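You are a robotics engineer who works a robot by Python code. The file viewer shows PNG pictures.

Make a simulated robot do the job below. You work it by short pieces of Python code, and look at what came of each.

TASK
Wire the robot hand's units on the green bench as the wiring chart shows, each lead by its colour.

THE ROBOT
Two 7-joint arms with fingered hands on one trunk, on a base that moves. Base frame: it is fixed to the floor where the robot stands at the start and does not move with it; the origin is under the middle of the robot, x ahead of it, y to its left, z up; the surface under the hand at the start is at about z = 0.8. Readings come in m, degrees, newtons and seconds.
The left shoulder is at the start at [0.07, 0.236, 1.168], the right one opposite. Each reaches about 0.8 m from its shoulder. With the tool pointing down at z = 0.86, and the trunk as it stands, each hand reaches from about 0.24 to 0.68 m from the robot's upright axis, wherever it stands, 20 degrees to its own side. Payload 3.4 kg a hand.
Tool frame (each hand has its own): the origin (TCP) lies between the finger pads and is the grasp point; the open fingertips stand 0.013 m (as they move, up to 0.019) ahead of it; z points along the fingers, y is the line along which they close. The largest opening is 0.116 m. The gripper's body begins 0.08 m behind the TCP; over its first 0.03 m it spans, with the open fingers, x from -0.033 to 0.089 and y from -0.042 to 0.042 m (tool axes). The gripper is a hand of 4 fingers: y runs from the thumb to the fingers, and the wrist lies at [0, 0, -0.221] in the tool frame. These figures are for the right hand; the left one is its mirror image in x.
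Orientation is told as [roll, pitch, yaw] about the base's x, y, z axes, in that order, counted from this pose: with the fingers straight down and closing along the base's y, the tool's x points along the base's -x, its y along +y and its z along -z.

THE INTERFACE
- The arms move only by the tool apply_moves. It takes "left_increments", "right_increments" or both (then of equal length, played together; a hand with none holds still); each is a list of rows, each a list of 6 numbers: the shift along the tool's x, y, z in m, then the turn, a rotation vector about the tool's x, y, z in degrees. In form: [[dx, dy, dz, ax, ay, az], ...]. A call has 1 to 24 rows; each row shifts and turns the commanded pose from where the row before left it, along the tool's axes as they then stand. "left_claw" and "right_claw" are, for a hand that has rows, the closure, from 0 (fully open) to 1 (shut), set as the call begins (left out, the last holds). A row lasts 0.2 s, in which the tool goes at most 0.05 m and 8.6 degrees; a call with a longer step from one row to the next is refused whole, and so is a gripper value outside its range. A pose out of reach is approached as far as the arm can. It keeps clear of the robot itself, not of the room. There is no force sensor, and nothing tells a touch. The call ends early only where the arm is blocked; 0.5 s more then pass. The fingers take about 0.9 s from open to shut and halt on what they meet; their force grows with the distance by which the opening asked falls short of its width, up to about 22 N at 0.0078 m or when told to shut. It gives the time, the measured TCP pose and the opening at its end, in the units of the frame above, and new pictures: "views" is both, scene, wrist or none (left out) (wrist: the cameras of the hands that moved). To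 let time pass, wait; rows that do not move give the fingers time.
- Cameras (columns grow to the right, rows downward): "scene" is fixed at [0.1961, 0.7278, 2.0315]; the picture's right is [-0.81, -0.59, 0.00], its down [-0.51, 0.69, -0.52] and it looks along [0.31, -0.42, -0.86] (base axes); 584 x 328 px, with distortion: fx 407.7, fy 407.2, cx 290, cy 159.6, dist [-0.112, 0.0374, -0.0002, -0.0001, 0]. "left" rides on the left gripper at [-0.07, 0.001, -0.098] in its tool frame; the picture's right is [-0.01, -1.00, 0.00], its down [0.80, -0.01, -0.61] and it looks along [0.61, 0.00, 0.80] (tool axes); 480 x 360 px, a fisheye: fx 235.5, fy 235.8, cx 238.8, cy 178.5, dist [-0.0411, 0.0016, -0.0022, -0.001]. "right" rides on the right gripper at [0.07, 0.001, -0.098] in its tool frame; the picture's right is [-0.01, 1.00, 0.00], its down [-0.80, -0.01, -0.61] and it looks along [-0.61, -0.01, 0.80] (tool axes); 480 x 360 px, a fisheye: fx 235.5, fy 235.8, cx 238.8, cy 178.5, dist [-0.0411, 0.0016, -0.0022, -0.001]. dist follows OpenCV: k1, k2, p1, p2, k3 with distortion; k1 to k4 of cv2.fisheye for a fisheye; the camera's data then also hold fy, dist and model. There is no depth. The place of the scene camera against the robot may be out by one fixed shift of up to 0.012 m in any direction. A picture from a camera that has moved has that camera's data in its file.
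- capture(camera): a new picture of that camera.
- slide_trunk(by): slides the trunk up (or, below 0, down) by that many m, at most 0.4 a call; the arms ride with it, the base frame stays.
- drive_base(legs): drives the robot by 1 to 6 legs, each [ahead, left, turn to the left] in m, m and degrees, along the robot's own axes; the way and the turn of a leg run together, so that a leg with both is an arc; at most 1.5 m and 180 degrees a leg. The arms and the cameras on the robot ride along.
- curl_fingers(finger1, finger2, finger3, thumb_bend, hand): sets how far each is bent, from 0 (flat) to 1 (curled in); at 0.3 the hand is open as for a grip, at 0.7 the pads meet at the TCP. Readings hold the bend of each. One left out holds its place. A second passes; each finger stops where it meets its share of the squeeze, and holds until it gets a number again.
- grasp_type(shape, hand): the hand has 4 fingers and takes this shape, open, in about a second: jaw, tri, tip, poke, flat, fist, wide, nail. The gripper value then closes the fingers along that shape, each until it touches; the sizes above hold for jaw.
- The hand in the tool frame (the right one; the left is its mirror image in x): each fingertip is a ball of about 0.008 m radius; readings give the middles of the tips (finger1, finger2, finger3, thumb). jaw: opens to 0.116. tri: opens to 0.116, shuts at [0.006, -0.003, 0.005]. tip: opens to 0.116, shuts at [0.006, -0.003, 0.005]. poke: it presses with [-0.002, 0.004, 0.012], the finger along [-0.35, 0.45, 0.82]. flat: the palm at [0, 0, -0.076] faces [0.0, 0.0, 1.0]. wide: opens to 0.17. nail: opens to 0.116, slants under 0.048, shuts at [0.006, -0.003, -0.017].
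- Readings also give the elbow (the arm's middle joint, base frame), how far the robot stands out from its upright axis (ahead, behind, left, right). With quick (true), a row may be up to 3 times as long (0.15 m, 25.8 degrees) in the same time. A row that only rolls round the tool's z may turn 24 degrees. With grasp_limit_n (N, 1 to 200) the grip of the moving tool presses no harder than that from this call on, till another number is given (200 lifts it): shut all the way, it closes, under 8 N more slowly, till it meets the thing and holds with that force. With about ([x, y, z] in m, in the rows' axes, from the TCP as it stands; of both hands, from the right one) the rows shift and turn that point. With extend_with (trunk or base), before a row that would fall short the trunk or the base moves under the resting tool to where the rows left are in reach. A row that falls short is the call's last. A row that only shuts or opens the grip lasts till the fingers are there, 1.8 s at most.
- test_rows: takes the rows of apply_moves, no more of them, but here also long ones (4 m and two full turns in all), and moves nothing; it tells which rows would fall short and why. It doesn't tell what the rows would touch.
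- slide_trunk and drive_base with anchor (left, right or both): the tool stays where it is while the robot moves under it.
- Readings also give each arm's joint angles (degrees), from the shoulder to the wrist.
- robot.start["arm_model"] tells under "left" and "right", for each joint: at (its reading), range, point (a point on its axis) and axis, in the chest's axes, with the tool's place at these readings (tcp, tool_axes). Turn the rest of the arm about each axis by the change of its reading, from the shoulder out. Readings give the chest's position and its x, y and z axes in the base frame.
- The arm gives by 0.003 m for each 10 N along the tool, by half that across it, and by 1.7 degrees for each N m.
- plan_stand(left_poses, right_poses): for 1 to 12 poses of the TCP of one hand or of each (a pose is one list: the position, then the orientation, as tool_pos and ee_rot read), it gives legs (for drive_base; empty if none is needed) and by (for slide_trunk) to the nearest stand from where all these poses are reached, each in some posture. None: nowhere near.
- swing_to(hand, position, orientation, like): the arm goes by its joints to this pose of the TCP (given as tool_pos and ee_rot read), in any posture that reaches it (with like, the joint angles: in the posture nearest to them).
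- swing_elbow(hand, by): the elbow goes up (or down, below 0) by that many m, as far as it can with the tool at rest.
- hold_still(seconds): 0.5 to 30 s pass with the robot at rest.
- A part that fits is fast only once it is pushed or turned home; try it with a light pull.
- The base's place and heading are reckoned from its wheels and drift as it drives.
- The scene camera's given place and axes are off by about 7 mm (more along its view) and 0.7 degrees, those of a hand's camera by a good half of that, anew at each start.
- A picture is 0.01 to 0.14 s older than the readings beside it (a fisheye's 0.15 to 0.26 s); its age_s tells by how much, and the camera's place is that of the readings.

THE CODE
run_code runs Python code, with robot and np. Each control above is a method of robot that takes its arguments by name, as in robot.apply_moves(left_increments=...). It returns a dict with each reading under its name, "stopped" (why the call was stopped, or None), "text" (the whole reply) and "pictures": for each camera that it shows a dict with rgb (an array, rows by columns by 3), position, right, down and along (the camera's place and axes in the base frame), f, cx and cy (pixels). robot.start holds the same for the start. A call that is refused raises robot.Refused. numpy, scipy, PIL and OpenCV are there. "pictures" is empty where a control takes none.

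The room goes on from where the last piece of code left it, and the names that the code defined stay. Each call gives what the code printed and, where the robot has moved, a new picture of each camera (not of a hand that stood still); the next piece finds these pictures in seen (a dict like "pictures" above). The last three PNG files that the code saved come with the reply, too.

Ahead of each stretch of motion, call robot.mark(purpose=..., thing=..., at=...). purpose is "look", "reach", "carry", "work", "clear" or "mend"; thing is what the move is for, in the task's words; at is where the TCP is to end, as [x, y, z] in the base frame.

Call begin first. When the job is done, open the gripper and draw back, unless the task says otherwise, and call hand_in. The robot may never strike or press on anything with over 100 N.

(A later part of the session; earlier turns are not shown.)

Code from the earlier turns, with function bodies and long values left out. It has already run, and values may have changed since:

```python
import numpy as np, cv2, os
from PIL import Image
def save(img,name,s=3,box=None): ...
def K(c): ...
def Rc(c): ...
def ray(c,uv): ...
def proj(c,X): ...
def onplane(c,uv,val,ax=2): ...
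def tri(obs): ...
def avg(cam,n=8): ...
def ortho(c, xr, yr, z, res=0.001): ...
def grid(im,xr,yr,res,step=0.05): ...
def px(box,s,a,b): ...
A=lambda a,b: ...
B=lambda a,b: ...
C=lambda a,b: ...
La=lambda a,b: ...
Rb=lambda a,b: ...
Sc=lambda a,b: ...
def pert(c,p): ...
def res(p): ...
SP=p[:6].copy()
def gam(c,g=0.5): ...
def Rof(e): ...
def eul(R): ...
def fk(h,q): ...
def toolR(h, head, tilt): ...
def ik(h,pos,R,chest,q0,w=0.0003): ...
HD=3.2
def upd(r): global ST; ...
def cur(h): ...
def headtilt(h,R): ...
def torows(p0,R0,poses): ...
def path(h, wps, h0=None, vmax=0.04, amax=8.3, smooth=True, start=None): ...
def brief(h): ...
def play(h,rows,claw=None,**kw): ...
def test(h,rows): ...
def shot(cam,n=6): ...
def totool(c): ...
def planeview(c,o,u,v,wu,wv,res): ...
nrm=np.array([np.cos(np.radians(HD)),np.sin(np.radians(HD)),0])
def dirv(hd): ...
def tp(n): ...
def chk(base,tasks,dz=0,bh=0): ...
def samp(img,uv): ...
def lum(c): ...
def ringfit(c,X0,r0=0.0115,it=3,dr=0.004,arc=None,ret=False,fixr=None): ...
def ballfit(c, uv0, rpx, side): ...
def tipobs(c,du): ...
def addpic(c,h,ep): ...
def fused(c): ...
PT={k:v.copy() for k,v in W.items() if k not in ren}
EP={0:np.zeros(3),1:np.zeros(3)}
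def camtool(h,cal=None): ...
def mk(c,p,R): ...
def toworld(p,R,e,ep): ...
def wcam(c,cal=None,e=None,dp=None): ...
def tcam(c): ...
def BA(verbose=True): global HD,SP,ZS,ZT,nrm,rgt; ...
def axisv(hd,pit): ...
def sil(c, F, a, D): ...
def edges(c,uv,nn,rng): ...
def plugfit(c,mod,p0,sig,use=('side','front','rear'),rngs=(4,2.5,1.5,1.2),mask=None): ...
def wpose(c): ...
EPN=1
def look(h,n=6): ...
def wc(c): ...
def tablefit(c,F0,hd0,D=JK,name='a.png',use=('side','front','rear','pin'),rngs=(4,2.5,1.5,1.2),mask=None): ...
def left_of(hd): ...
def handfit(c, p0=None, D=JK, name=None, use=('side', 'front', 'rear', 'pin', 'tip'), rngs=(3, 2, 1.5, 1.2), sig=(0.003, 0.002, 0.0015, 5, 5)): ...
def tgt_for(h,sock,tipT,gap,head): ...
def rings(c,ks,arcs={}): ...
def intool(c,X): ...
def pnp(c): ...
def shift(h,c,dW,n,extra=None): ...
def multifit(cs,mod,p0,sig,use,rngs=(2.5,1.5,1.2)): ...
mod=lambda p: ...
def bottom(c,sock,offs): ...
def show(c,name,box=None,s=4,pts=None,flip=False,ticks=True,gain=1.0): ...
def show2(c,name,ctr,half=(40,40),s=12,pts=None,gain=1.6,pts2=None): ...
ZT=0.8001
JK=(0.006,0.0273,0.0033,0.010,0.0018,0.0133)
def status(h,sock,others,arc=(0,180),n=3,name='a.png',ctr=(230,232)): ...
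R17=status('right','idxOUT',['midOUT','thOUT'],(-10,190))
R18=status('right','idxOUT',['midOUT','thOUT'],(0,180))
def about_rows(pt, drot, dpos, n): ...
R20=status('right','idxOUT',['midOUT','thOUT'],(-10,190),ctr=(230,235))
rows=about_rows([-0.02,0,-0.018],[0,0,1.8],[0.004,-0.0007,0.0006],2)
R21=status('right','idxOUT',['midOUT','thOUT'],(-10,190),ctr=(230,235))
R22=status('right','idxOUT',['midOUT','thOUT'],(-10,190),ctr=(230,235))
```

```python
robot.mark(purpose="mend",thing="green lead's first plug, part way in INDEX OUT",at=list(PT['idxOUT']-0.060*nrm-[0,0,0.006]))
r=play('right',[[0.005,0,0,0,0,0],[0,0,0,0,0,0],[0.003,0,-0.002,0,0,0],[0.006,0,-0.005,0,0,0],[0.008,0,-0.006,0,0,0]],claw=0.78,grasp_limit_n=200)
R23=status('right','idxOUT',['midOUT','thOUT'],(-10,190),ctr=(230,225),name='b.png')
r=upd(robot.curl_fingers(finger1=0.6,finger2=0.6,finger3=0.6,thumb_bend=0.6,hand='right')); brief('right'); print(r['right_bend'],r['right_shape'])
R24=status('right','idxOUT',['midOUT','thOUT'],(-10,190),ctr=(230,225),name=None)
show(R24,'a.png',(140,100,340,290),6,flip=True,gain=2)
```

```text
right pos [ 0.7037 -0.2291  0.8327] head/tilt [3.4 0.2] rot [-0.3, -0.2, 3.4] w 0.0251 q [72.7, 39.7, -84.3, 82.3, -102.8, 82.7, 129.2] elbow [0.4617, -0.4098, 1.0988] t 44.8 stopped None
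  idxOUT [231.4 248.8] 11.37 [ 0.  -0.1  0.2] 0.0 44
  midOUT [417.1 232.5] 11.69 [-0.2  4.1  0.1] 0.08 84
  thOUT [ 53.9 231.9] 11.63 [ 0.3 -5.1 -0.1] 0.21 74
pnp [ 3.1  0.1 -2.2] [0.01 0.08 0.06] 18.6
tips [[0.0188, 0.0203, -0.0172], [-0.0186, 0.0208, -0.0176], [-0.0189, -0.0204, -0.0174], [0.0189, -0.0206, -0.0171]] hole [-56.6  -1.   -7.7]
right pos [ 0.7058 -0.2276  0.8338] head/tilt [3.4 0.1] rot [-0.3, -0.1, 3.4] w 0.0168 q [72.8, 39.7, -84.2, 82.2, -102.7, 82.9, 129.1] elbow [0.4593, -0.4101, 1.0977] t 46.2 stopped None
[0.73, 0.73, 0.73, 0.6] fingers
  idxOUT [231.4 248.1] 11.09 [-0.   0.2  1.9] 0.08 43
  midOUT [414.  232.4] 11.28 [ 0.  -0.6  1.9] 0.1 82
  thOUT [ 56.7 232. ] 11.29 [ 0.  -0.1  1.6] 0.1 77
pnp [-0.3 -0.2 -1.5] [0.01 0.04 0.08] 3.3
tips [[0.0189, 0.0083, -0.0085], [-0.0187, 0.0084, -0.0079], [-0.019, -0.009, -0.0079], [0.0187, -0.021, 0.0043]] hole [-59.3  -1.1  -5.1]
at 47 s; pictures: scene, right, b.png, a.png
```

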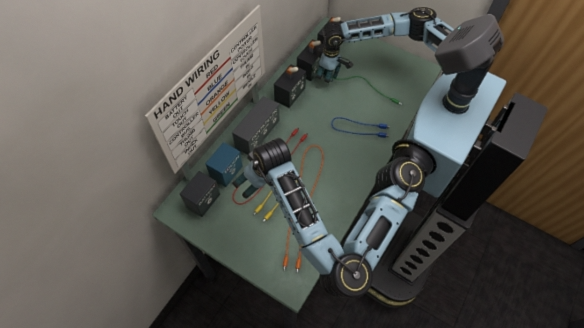

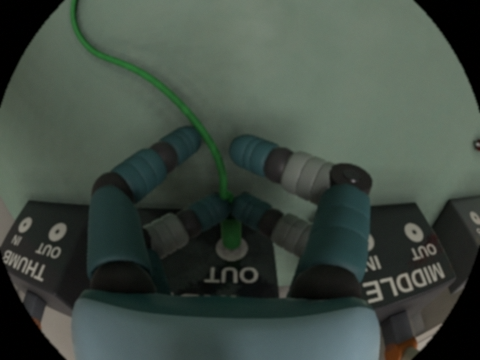

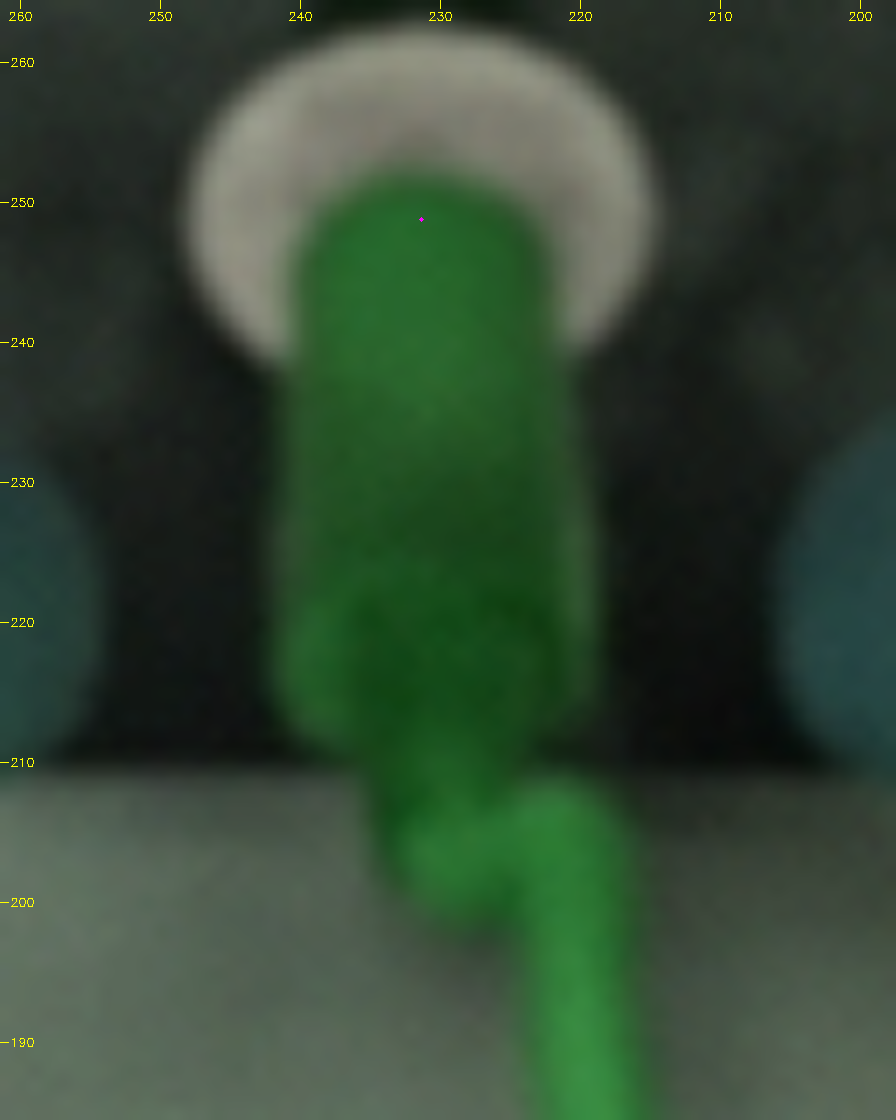

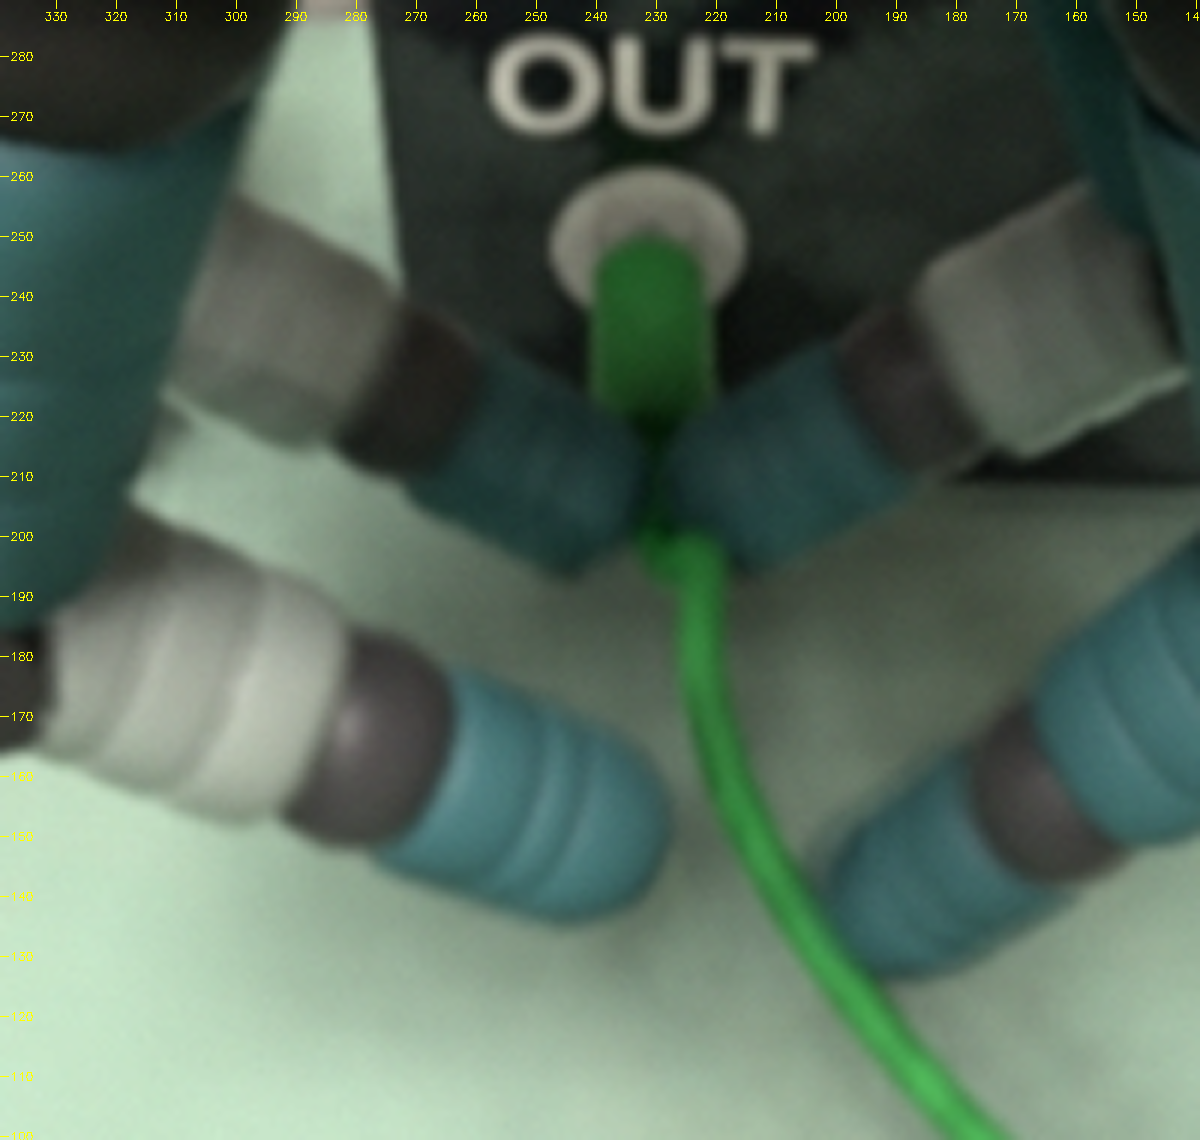

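```python
def look(h,n=4):
    robot.capture(camera=h); robot.capture(camera=h)
    c=shot(h,n); c['hand']=h;c['ep']=EPN;c['obs']={}; return c
r=play('right',[[0,0,0,0,0,0],[0,0,0,0,0,0],[0.001,-0.0005,0.006,0,0,0],[0.001,-0.0005,0.006,0,0,0]],claw=0.82); print(r['right_shape'])
R25=status('right','idxOUT',['midOUT','thOUT'],(-10,190),ctr=(230,245),name='b.png')
show(R25,'a.png',(140,100,340,290),6,flip=True,gain=2)
```

```text
right pos [ 0.7024 -0.23    0.8217] head/tilt [ 3.4 -0. ] rot [-0.2, 0.0, 3.4] w 0.0225 q [71.6, 39.8, -84.7, 81.7, -103.3, 81.5, 128.7] elbow [0.4617, -0.4128, 1.0952] t 48.0 stopped None
nail
  idxOUT [235.4 264.7] 11.22 [-0.   0.6  0.1] 0.05 47
  midOUT [420.9 243.9] 11.42 [-0.1  1.5  0.1] 0.1 81
  thOUT [ 53.9 244.1] 11.42 [ 0.1 -1.2 -0.2] 0.1 78
pnp [ 1.  -0.5 -0.6] [-0.01  0.03  0.06] 2.3
tips [[0.0191, 0.018, -0.0169], [-0.0194, 0.0194, -0.018], [-0.0202, -0.0205, -0.0178], [0.0195, -0.0188, -0.0179]] hole [-60.9   1.6 -17.9]
at 48 s; pictures: scene, right, b.png, a.png
```

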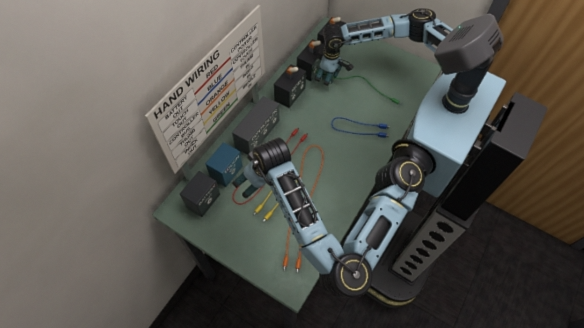

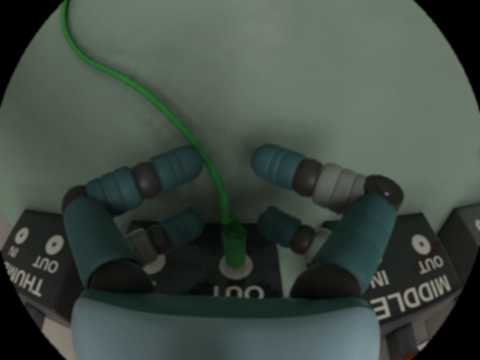

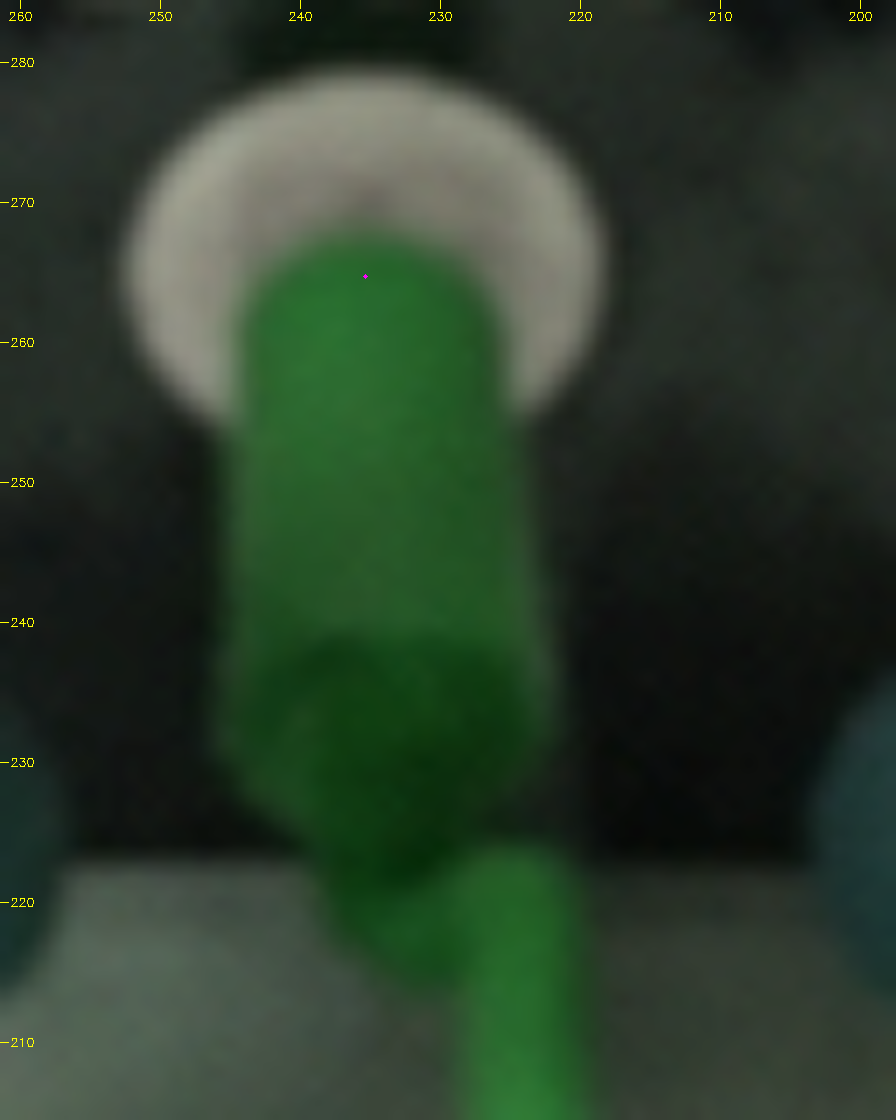

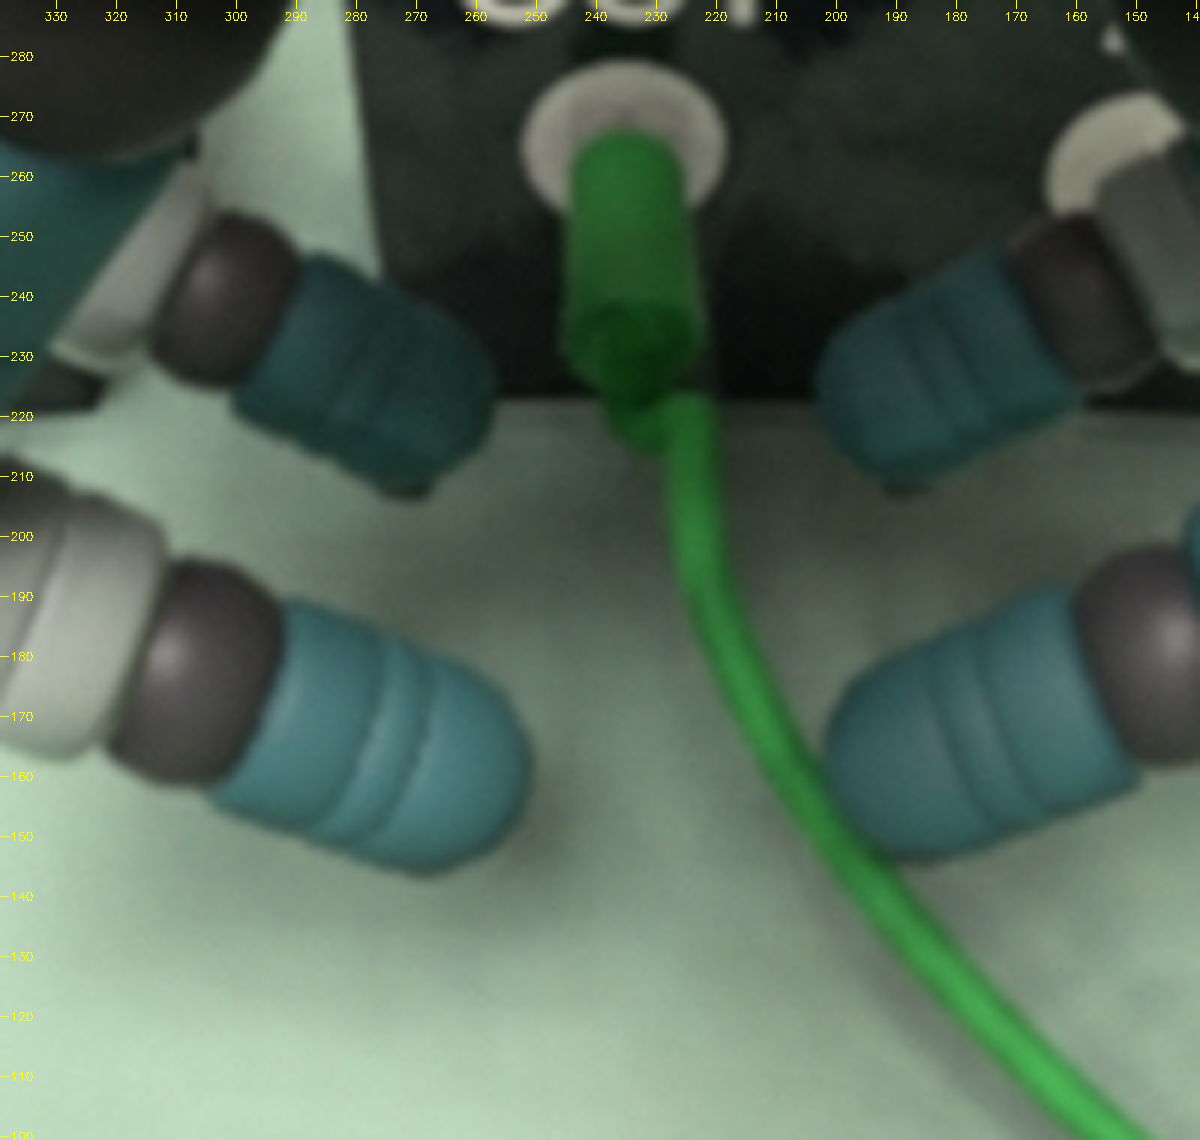

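```python
def gapfit(c,sock,g0=0.005,D=JK,name=None):
    w=wc(c)
    def mod(p):
        a=axisv(HD+p[1],p[2]); return PT[sock]+0.003*nrm-a*(p[0]+0.003),a,D
    p,uv,sd=plugfit(w,mod,[g0,0,0],[.004,3,1.0],use=('front','side'),rngs=(4,2,1.5),mask=lambda uv,lab:(lab=='front')|(uv[:,1]>236))
    print('gap mm',round(p[0]*1000,1),'yaw,pitch',p[1:].round(1))
    if name: show2(c,name,(230,int(uv[:,1].mean())),(32,40),14,gain=2.2,pts=uv)
    return p[0]
for c in(R17,R18,R20,R21,R22,R25): gapfit(c,'idxOUT',0.0055 if c is not R17 else 0.009)
robot.mark(purpose="work",thing="green lead's first plug into INDEX OUT",at=list(PT['idxOUT']-0.053*nrm-[0,0,0.018]))
r=play('right',[[0,0.0016,0,0,0,0]]+[[0,0,0,0,0,0]]*3,claw=1.0,grasp_limit_n=10)
R26=status('right','idxOUT',['midOUT','thOUT'],(-10,190),ctr=(230,240),name='a.png'); gapfit(R26,'idxOUT')
```

```text
gap mm 8.8 yaw,pitch [-1.3  0. ]
gap mm 6.2 yaw,pitch [-1.1 -0.1]
gap mm 5.2 yaw,pitch [-0.7  0. ]
gap mm 5.2 yaw,pitch [ 0.  -0.4]
gap mm 3.9 yaw,pitch [ 1.6 -0.4]
gap mm 10.9 yaw,pitch [ 0.1 -9.9]
right pos [ 0.7032 -0.2284  0.8215] head/tilt [ 3.4 -0. ] rot [-0.2, 0.0, 3.4] w 0.0002 q [71.6, 39.4, -84.7, 81.4, -103.4, 81.5, 128.9] elbow [0.4621, -0.4068, 1.0933] t 49.5 stopped None
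  idxOUT [232.  264.1] 11.24 [-0.   0.4 -0.1] 0.01 47
  midOUT [419.7 243.9] 11.41 [-0.1  1.1  0.1] 0.1 84
  thOUT [ 52.  243.1] 11.47 [ 0.1 -1.3 -0.6] 0.11 78
pnp [ 0.9 -0.4 -0.3] [-0.04  0.02  0.08] 1.8
tips [[0.0186, 0.0068, -0.0158], [-0.0193, 0.0089, -0.0169], [-0.0191, -0.0085, -0.0169], [0.0191, -0.0059, -0.0162]] hole [-60.2  -0.6 -17.9]
gap mm 11.8 yaw,pitch [ -1.1 -10.9]
at 50 s; pictures: scene, right, a.png
```

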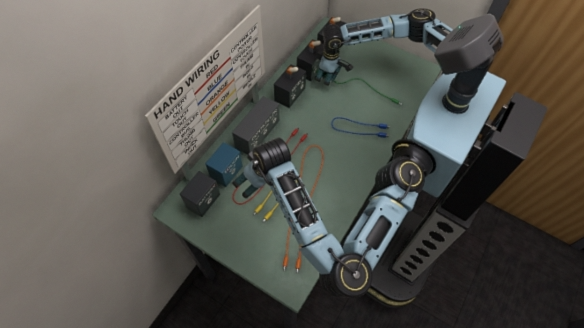

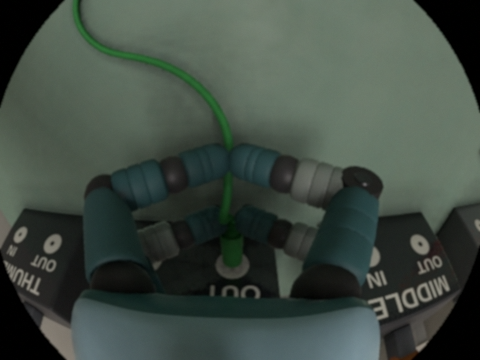

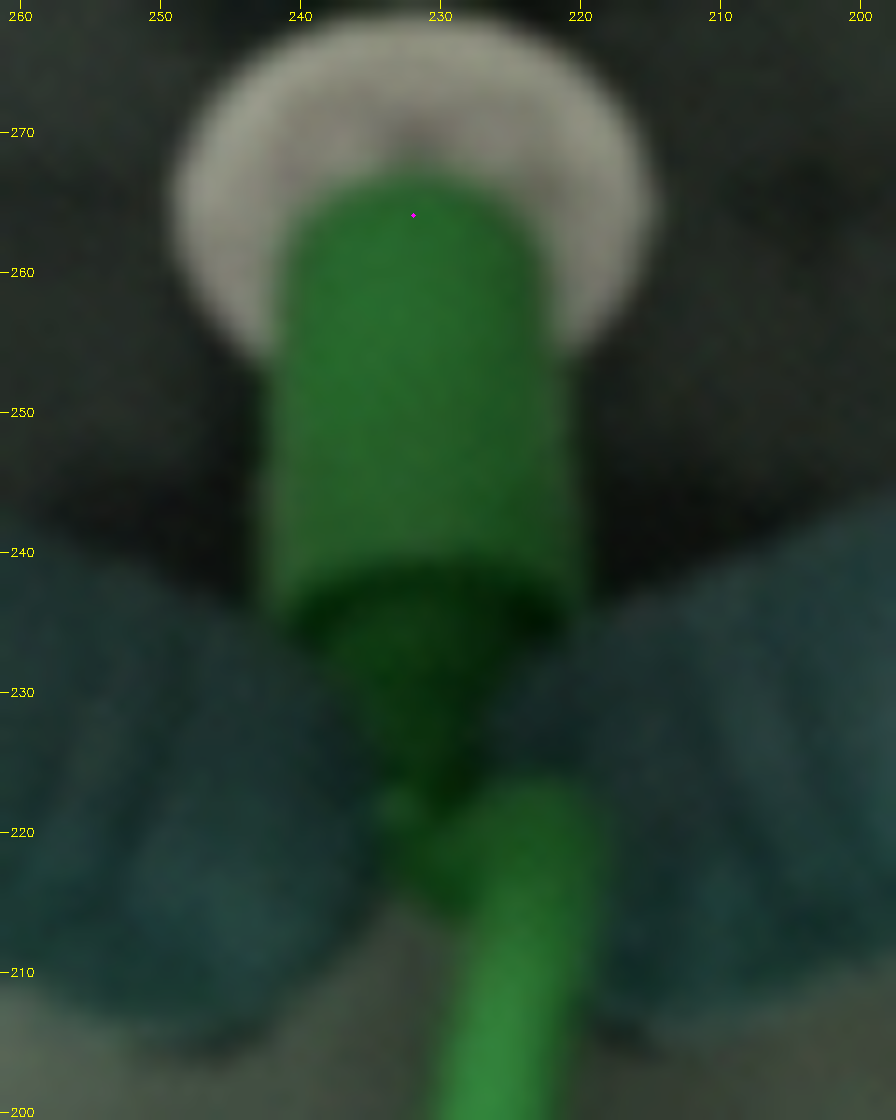

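```python
def gapfit(c,sock,g0=0.005,D=JK,name=None):
    w=wc(c)
    def mod(p):
        a=axisv(HD+p[1],0); return PT[sock]+0.003*nrm-a*(p[0]+0.003),a,D
    p,uv,sd=plugfit(w,mod,[g0,0],[.01,1],use=('front',),rngs=(4,2,1.5))
    print('gap mm',round(p[0]*1000,1),'yaw',p[1:].round(1))
    if name: show2(c,name,(230,int(uv[:,1].mean())),(32,40),14,gain=2.2,pts=uv)
    return p[0]
for c in(R20,R21,R22,R25,R26): gapfit(c,'idxOUT',0.0055)
r=play('right',[[-0.004,0,-0.0002,0,0,0]]*3)
R27=status('right','idxOUT',['midOUT','thOUT'],(-10,190),ctr=(230,240),name='a.png'); gapfit(R27,'idxOUT',0.002)
```

```text
gap mm 5.2 yaw [-0.5]
gap mm 5.1 yaw [-0.1]
gap mm 3.8 yaw [0.2]
gap mm 5.9 yaw [0.1]
gap mm 5.9 yaw [-0.7]
right pos [ 0.7104 -0.2287  0.8212] head/tilt [3.4 0.2] rot [-0.2, -0.2, 3.4] w 0.0002 q [71.9, 37.6, -84.6, 78.2, -103.2, 81.5, 127.3] elbow [0.4692, -0.4009, 1.0941] t 50.9 stopped None
  idxOUT [231.8 257.9] 11.11 [-0.   0.1  1.2] 0.0 35
  midOUT [423.2 238.3] 11.41 [-0.   0.2  1.3] 0.09 81
  thOUT [ 48.5 237.4] 11.39 [ 0.1 -1.3  0.6] 0.11 76
pnp [ 0.4 -0.1 -1.2] [-0.03  0.04  0.11] 3.1
tips [[0.0196, 0.0068, -0.0174], [-0.0193, 0.0089, -0.0169], [-0.0191, -0.0085, -0.0169], [0.0188, -0.0057, -0.0172]] hole [-53.3  -0.5 -17.3]
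gap mm -0.3 yaw [-0.7]
at 51 s; pictures: scene, right, a.png
```

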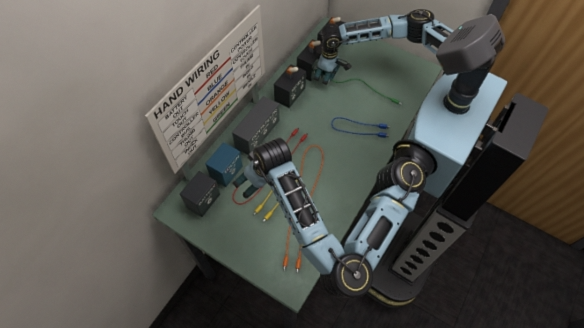

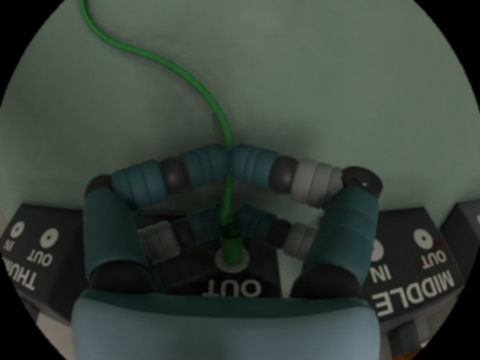

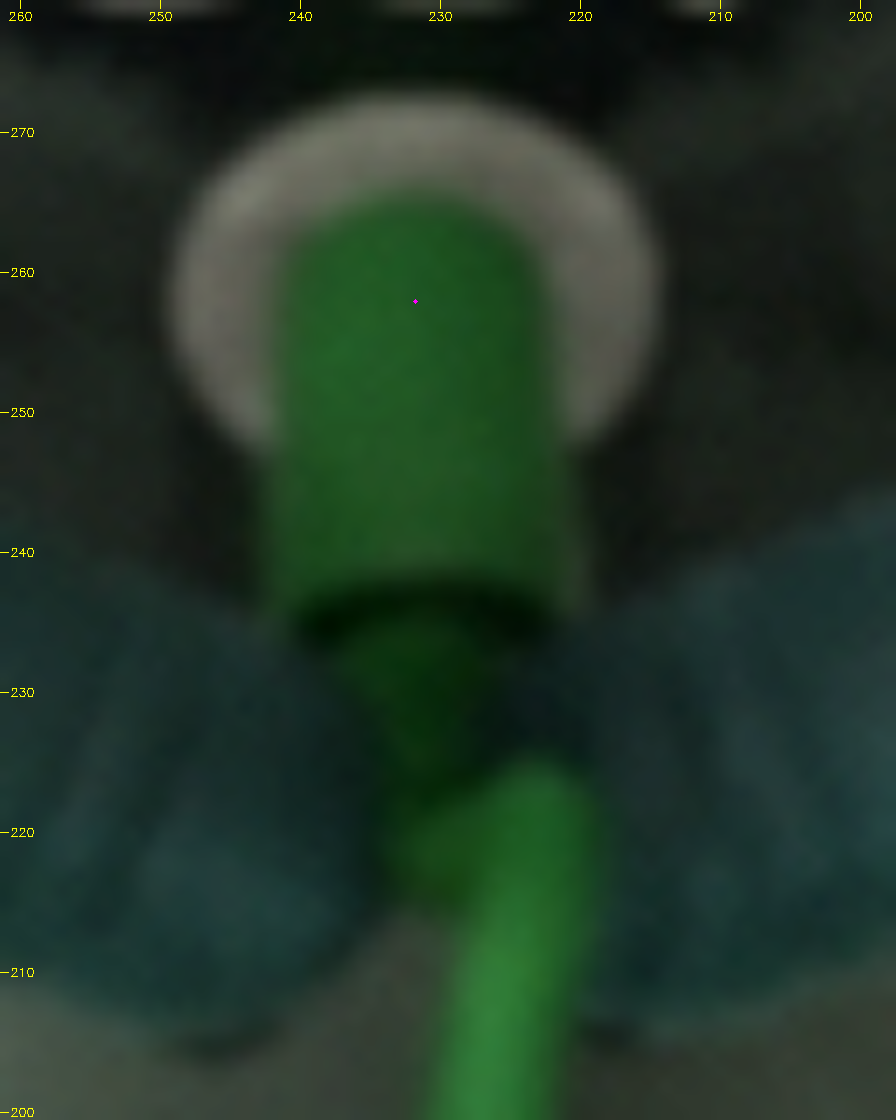

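```python
r=play('right',[[0.004,0,0,0,0,0],[0.0035,0,0,0,0,0]],claw=1.0,grasp_limit_n=5)
R28=status('right','idxOUT',['midOUT','thOUT'],(-10,190),ctr=(230,240),name='a.png'); gapfit(R28,'idxOUT',0.001)
S5=avg('scene'); S5c=pert(S5,SP)
xr=(0.3,0.85);yr=(-0.55,0.0)
Image.fromarray(grid(ortho(S5c,xr,yr,ZT+.004,0.0006),xr,yr,0.0006)).save('b.png')
```

```text
right pos [ 0.7087 -0.2281  0.8217] head/tilt [ 3.4 -0. ] rot [-0.2, 0.0, 3.4] w 0.0002 q [71.9, 38.6, -84.4, 80.0, -103.2, 81.8, 128.2] elbow [0.4641, -0.407, 1.095] t 52.5 stopped None
  idxOUT [231.8 258. ] 11.12 [ 0.  -0.2 -0.2] 0.04 38
  midOUT [422.  238.3] 11.4 [ 0.  -0.  -0.4] 0.1 84
  thOUT [ 49.8 238.1] 11.41 [ 0.1 -1.2 -0.5] 0.13 78
pnp [0.4 0.2 0.1] [0.02 0.   0.07] 0.8
tips [[0.0196, 0.0068, -0.0174], [-0.0192, 0.0103, -0.0171], [-0.0191, -0.0085, -0.0169], [0.0188, -0.0054, -0.0167]] hole [-54.8  -0.5 -16.5]
gap mm -0.2 yaw [-0.5]
at 53 s; pictures: scene, a.png, b.png
```

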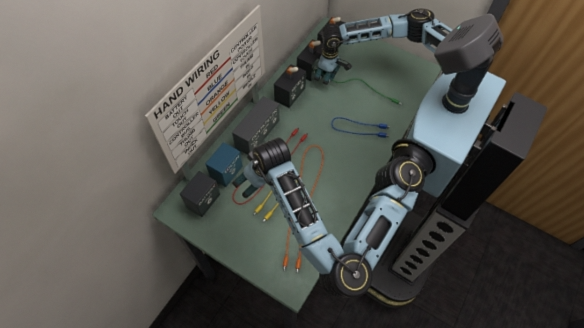

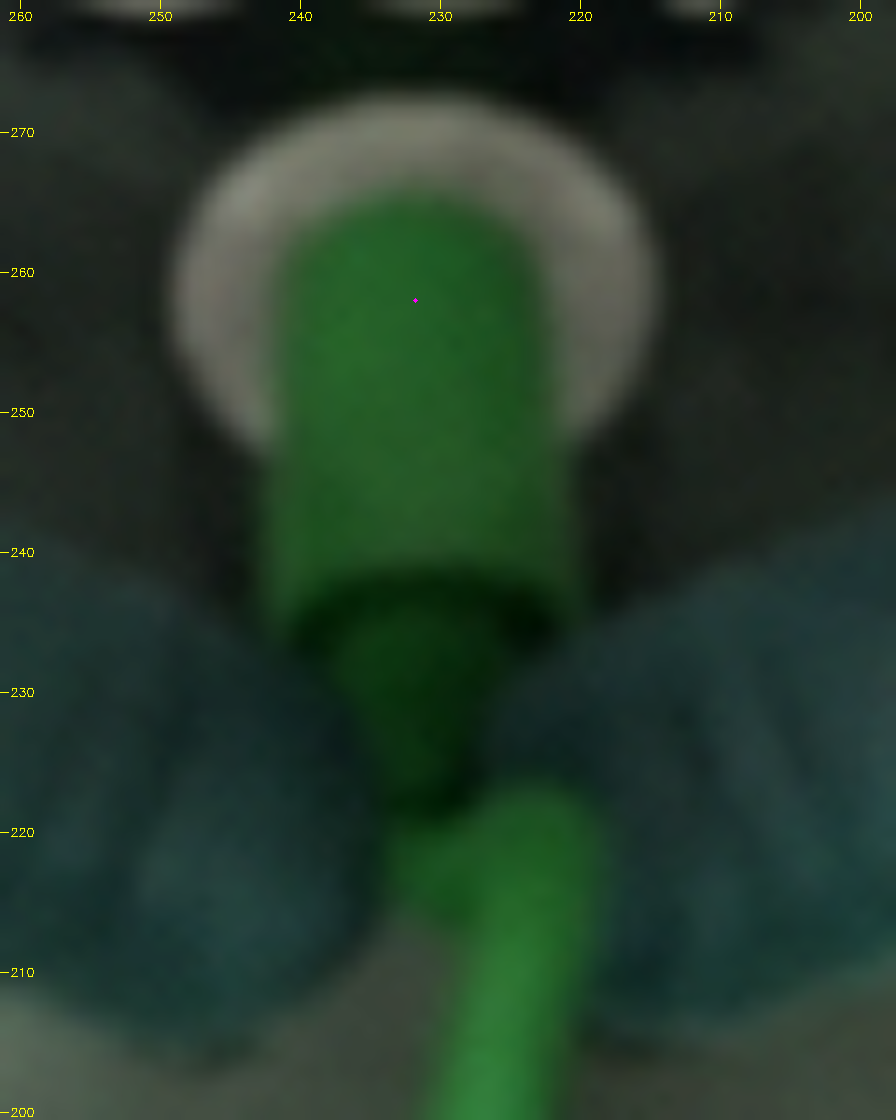

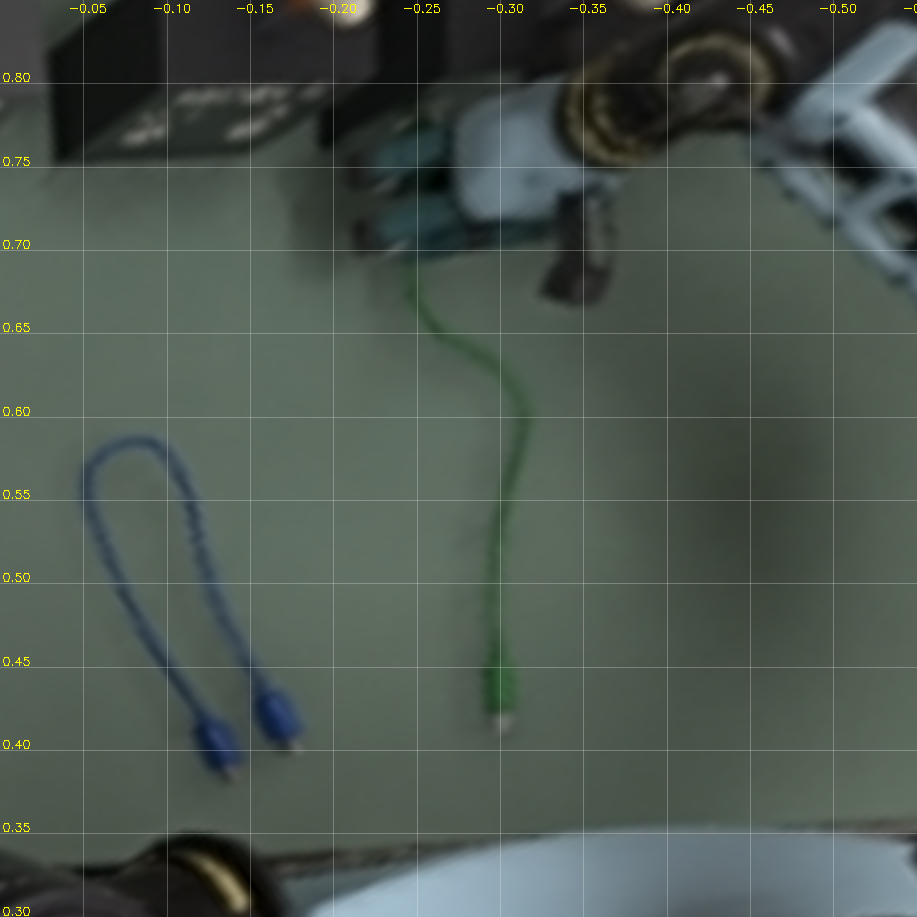

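```python
r=play('right',[[0.003,0,0,0,0,0]])
R29=status('right','idxOUT',['midOUT','thOUT'],(-10,190),ctr=(230,240),name=None); gapfit(R29,'idxOUT',0.001)
robot.mark(purpose="clear",thing="green lead's first plug",at=list(PT['idxOUT']-0.07*nrm+[0,0,0.02]))
r=play('right',[[0,0,0,0,0,0],[0.002,0,-0.002,0,0,0],[0.003,0,-0.008,0,0,0],[0.006,0,-0.015,0,0,0]],claw=0.78)
R30=status('right','idxOUT',['midOUT','thOUT'],(-10,190),ctr=(230,230),name='a.png'); gapfit(R30,'idxOUT',0.001)
show(R30,'b.png',(140,60,340,290),5,flip=True,gain=2)
```

```text
right pos [ 0.7071 -0.2269  0.8216] head/tilt [ 3.4 -0. ] rot [-0.1, 0.0, 3.4] w 0.0002 q [71.8, 39.0, -84.4, 80.8, -103.2, 81.8, 128.6] elbow [0.4622, -0.4068, 1.0911] t 53.3 stopped None
  idxOUT [231.4 259.5] 11.19 [-0.   0.6 -0.6] 0.01 39
  midOUT [420.9 239.6] 11.49 [-0.1  1.9 -0.7] 0.09 83
  thOUT [ 50.2 239.3] 11.51 [ 0.1 -1.7 -1.1] 0.1 78
pnp [ 1.3 -0.5 -0.1] [-0.01  0.01  0.06] 2.9
tips [[0.0196, 0.0068, -0.0174], [-0.0193, 0.0089, -0.0175], [-0.0191, -0.0085, -0.0169], [0.0188, -0.0054, -0.0167]] hole [-56.4  -0.9 -16.6]
gap mm -0.2 yaw [-0.5]
right pos [ 0.695  -0.2298  0.8462] head/tilt [3.4 0.2] rot [-0.1, -0.2, 3.4] w 0.026 q [74.7, 42.2, -85.2, 86.7, -101.3, 83.7, 131.2] elbow [0.4576, -0.4192, 1.1087] t 55.2 stopped None
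  idxOUT [232.1 245.1] 11.34 [ 0.  -0.9  4. ] 0.08 53
  midOUT [406.4 231.5] 11.45 [-0.   0.9  4.1] 0.17 74
  thOUT [ 65.  230.8] 11.9 [ 0.2 -3.3  3.2] 0.05 38
pnp [ 1.2  0.8 -4.3] [-0.08  0.14  0.09] 26.3
tips [[0.0188, 0.0206, -0.0172], [-0.0186, 0.021, -0.0169], [-0.0192, -0.0205, -0.0183], [0.0187, -0.0212, -0.0172]] hole [-68.2  -0.9   4.3]
gap mm -0.7 yaw [-0.4]
at 55 s; pictures: scene, right, a.png, b.png
```

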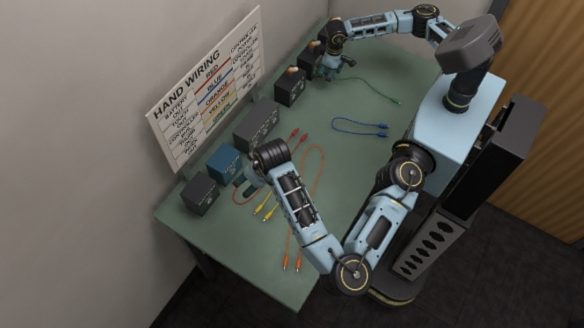

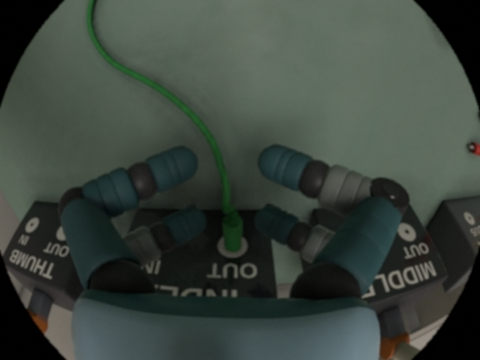

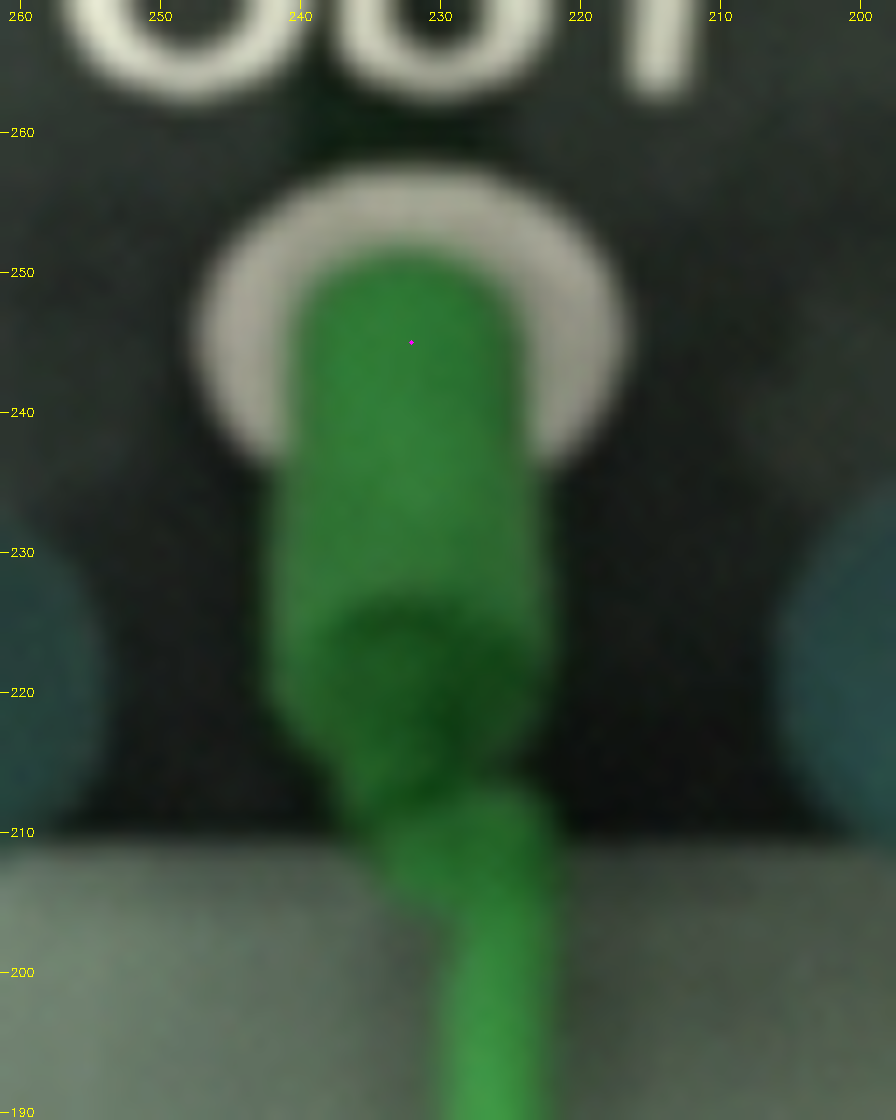

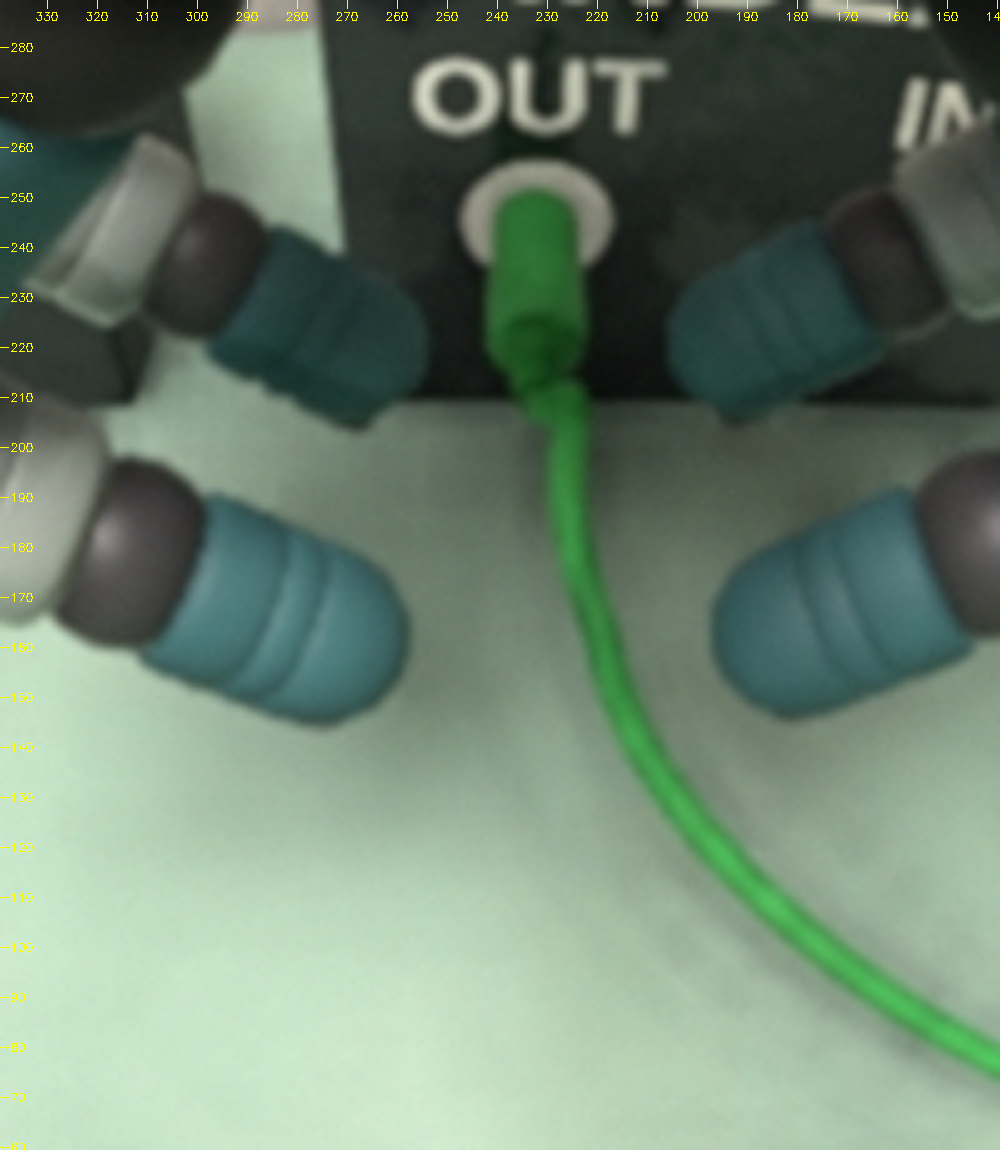

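```python
Z0=[[0.,0,0,0,0,0]]
def nowpose(h):
    p,R=cur(h); return toworld(p,R,EP[EPN],EPN)
def hover(h,F,hd,via,claw=None,z=0.828,back=0.036,h0=None,vmax=0.04,dry=False):
    tg=np.array(F,float)-back*dirv(hd); tg[2]=z
    rows=path(h,via+[(tg+[0,0,0.035],hd,0),(tg,hd,0)],start=nowpose(h),h0=h0,vmax=vmax)+Z0
    print(len(rows),'rows'); test(h,rows); return rows,tg
F=np.array([0.4245,-0.2985,0.806])
rows,tg=hover('right',F,183,[([0.64,-0.24,0.89],25,0)],h0=3)
robot.mark(purpose="reach",thing="green lead's second plug",at=list(tg))
r=play('right',rows)
R31=look('right'); w=wc(R31)
show(R31,'a.png',(140,80,340,270),6,flip=True,gain=1.8,pts=proj(w,F))
```

```text
23 rows
every row is in reach
right fingertips at the last pose, as now bent (base frame): [[0.481, -0.316, 0.846], [0.444, -0.317, 0.846], [0.442, -0.275, 0.847], [0.48, -0.274, 0.846]]
right pos [ 0.4603 -0.296   0.8287] head/tilt [-1.77e+02 -1.00e-01] rot [-0.2, 0.1, -177.0] w 0.026 q [67.3, 86.4, -94.8, 141.2, -112.9, 74.2, -35.0] elbow [0.2824, -0.5283, 1.1449] t 60.1 stopped None
at 60 s; pictures: scene, right, a.png
```

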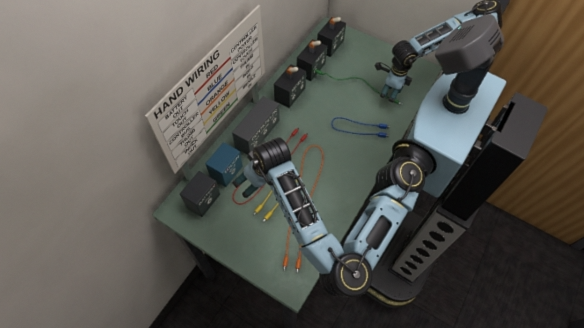

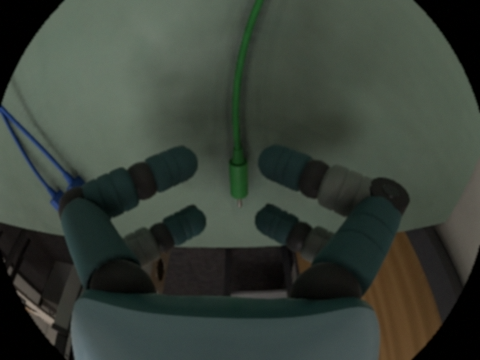

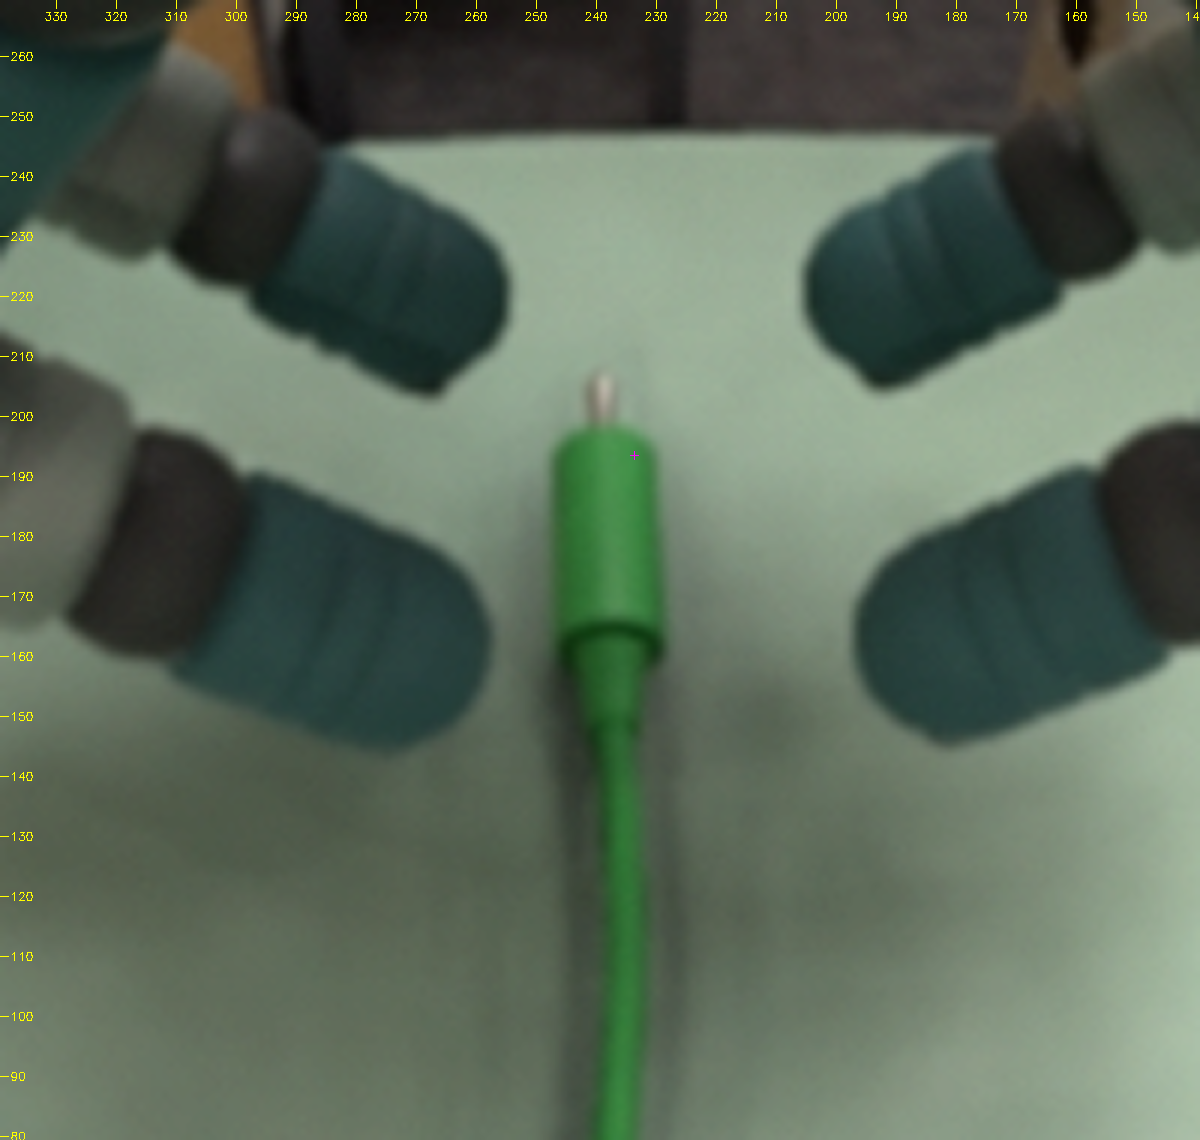

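```python
YC={'right':-0.0008,'left':0.0}
def pick(h,c,F,hd,pinch=0.016,zc=0.7892,side=0.0):
    R=toolR(h,hd,0); tg=F-(pinch+0.019)*dirv(hd)-YC[h]*R[:,1]+side*left_of(hd); tg[2]=zc
    rows=path(h,[(np.r_[tg[:2],zc+0.014],hd,0)],start=wpose(c),vmax=0.013)+[[0,0,0.007,0,0,0],[0,0,0.0045,0,0,0],[0,0,0.0025,0,0,0]]
    play(h,rows); d=look(h); print('down',d['tips'].tolist(),wpose(d)[0].round(4))
    return d
def shut(h):
    play(h,[[0,0,-0.0008,0,0,0]]+Z0*3,claw=1.0,grasp_limit_n=5)
    d=look(h); print('shut',d['tips'].tolist(),wpose(d)[0].round(4)); return d
F,hd=tablefit(R31,onplane(w,[(238.5,192)],ZT+.006)[0],184,D=JK,name=None)
R32=pick('right',R31,F,hd)
F,hd=tablefit(R32,F,hd,D=JK,name=None); print(intool(R32,F)*1000)
if abs(intool(R32,F)[1])<0.004:
    R33=shut('right'); F,hd=tablefit(R33,F,hd,D=JK,name='b.png'); print(intool(R33,F)*1000)
show(R32,'a.png',(140,100,340,290),5,flip=True,gain=1.8)
```

```text
plug [  0.4249  -0.3021 183.8897] [2.000e-04 1.000e-04 3.825e-01]
right pos [ 0.4624 -0.3     0.7926] head/tilt [-176.6    0. ] rot [0.0, 0.0, -176.6] w 0.026 q [62.9, 83.2, -97.5, 136.4, -118.5, 69.3, -34.9] elbow [0.2921, -0.5275, 1.1333] t 61.5 stopped None
down [[0.0185, 0.0217, -0.0178], [-0.0193, 0.0209, -0.0173], [-0.0192, -0.0205, -0.0183], [0.0187, -0.0212, -0.0172]] [ 0.4599 -0.2992  0.7917]
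plug [  0.423   -0.3013 182.809 ] [1.000e-04 1.000e-04 2.919e-01]
[-36.9446723   -0.16257682 -14.40787287]
right pos [ 0.4624 -0.3004  0.7927] head/tilt [-1.766e+02 -1.000e-01] rot [0.0, 0.1, -176.6] w 0.0027 q [62.9, 83.4, -97.5, 136.5, -118.4, 69.2, -35.0] elbow [0.2935, -0.5247, 1.1302] t 63.0 stopped None
shut [[0.0186, 0.009, -0.0171], [-0.0187, 0.0133, -0.0184], [-0.0189, -0.0118, -0.0176], [0.019, -0.008, -0.017]] [ 0.4602 -0.2995  0.7918]
plug [  0.4237  -0.3008 180.3869] [2.000e-04 1.000e-04 4.351e-01]
[-36.49322077  -0.8673089  -14.36140663]
at 63 s; pictures: scene, right, b.png, a.png
```

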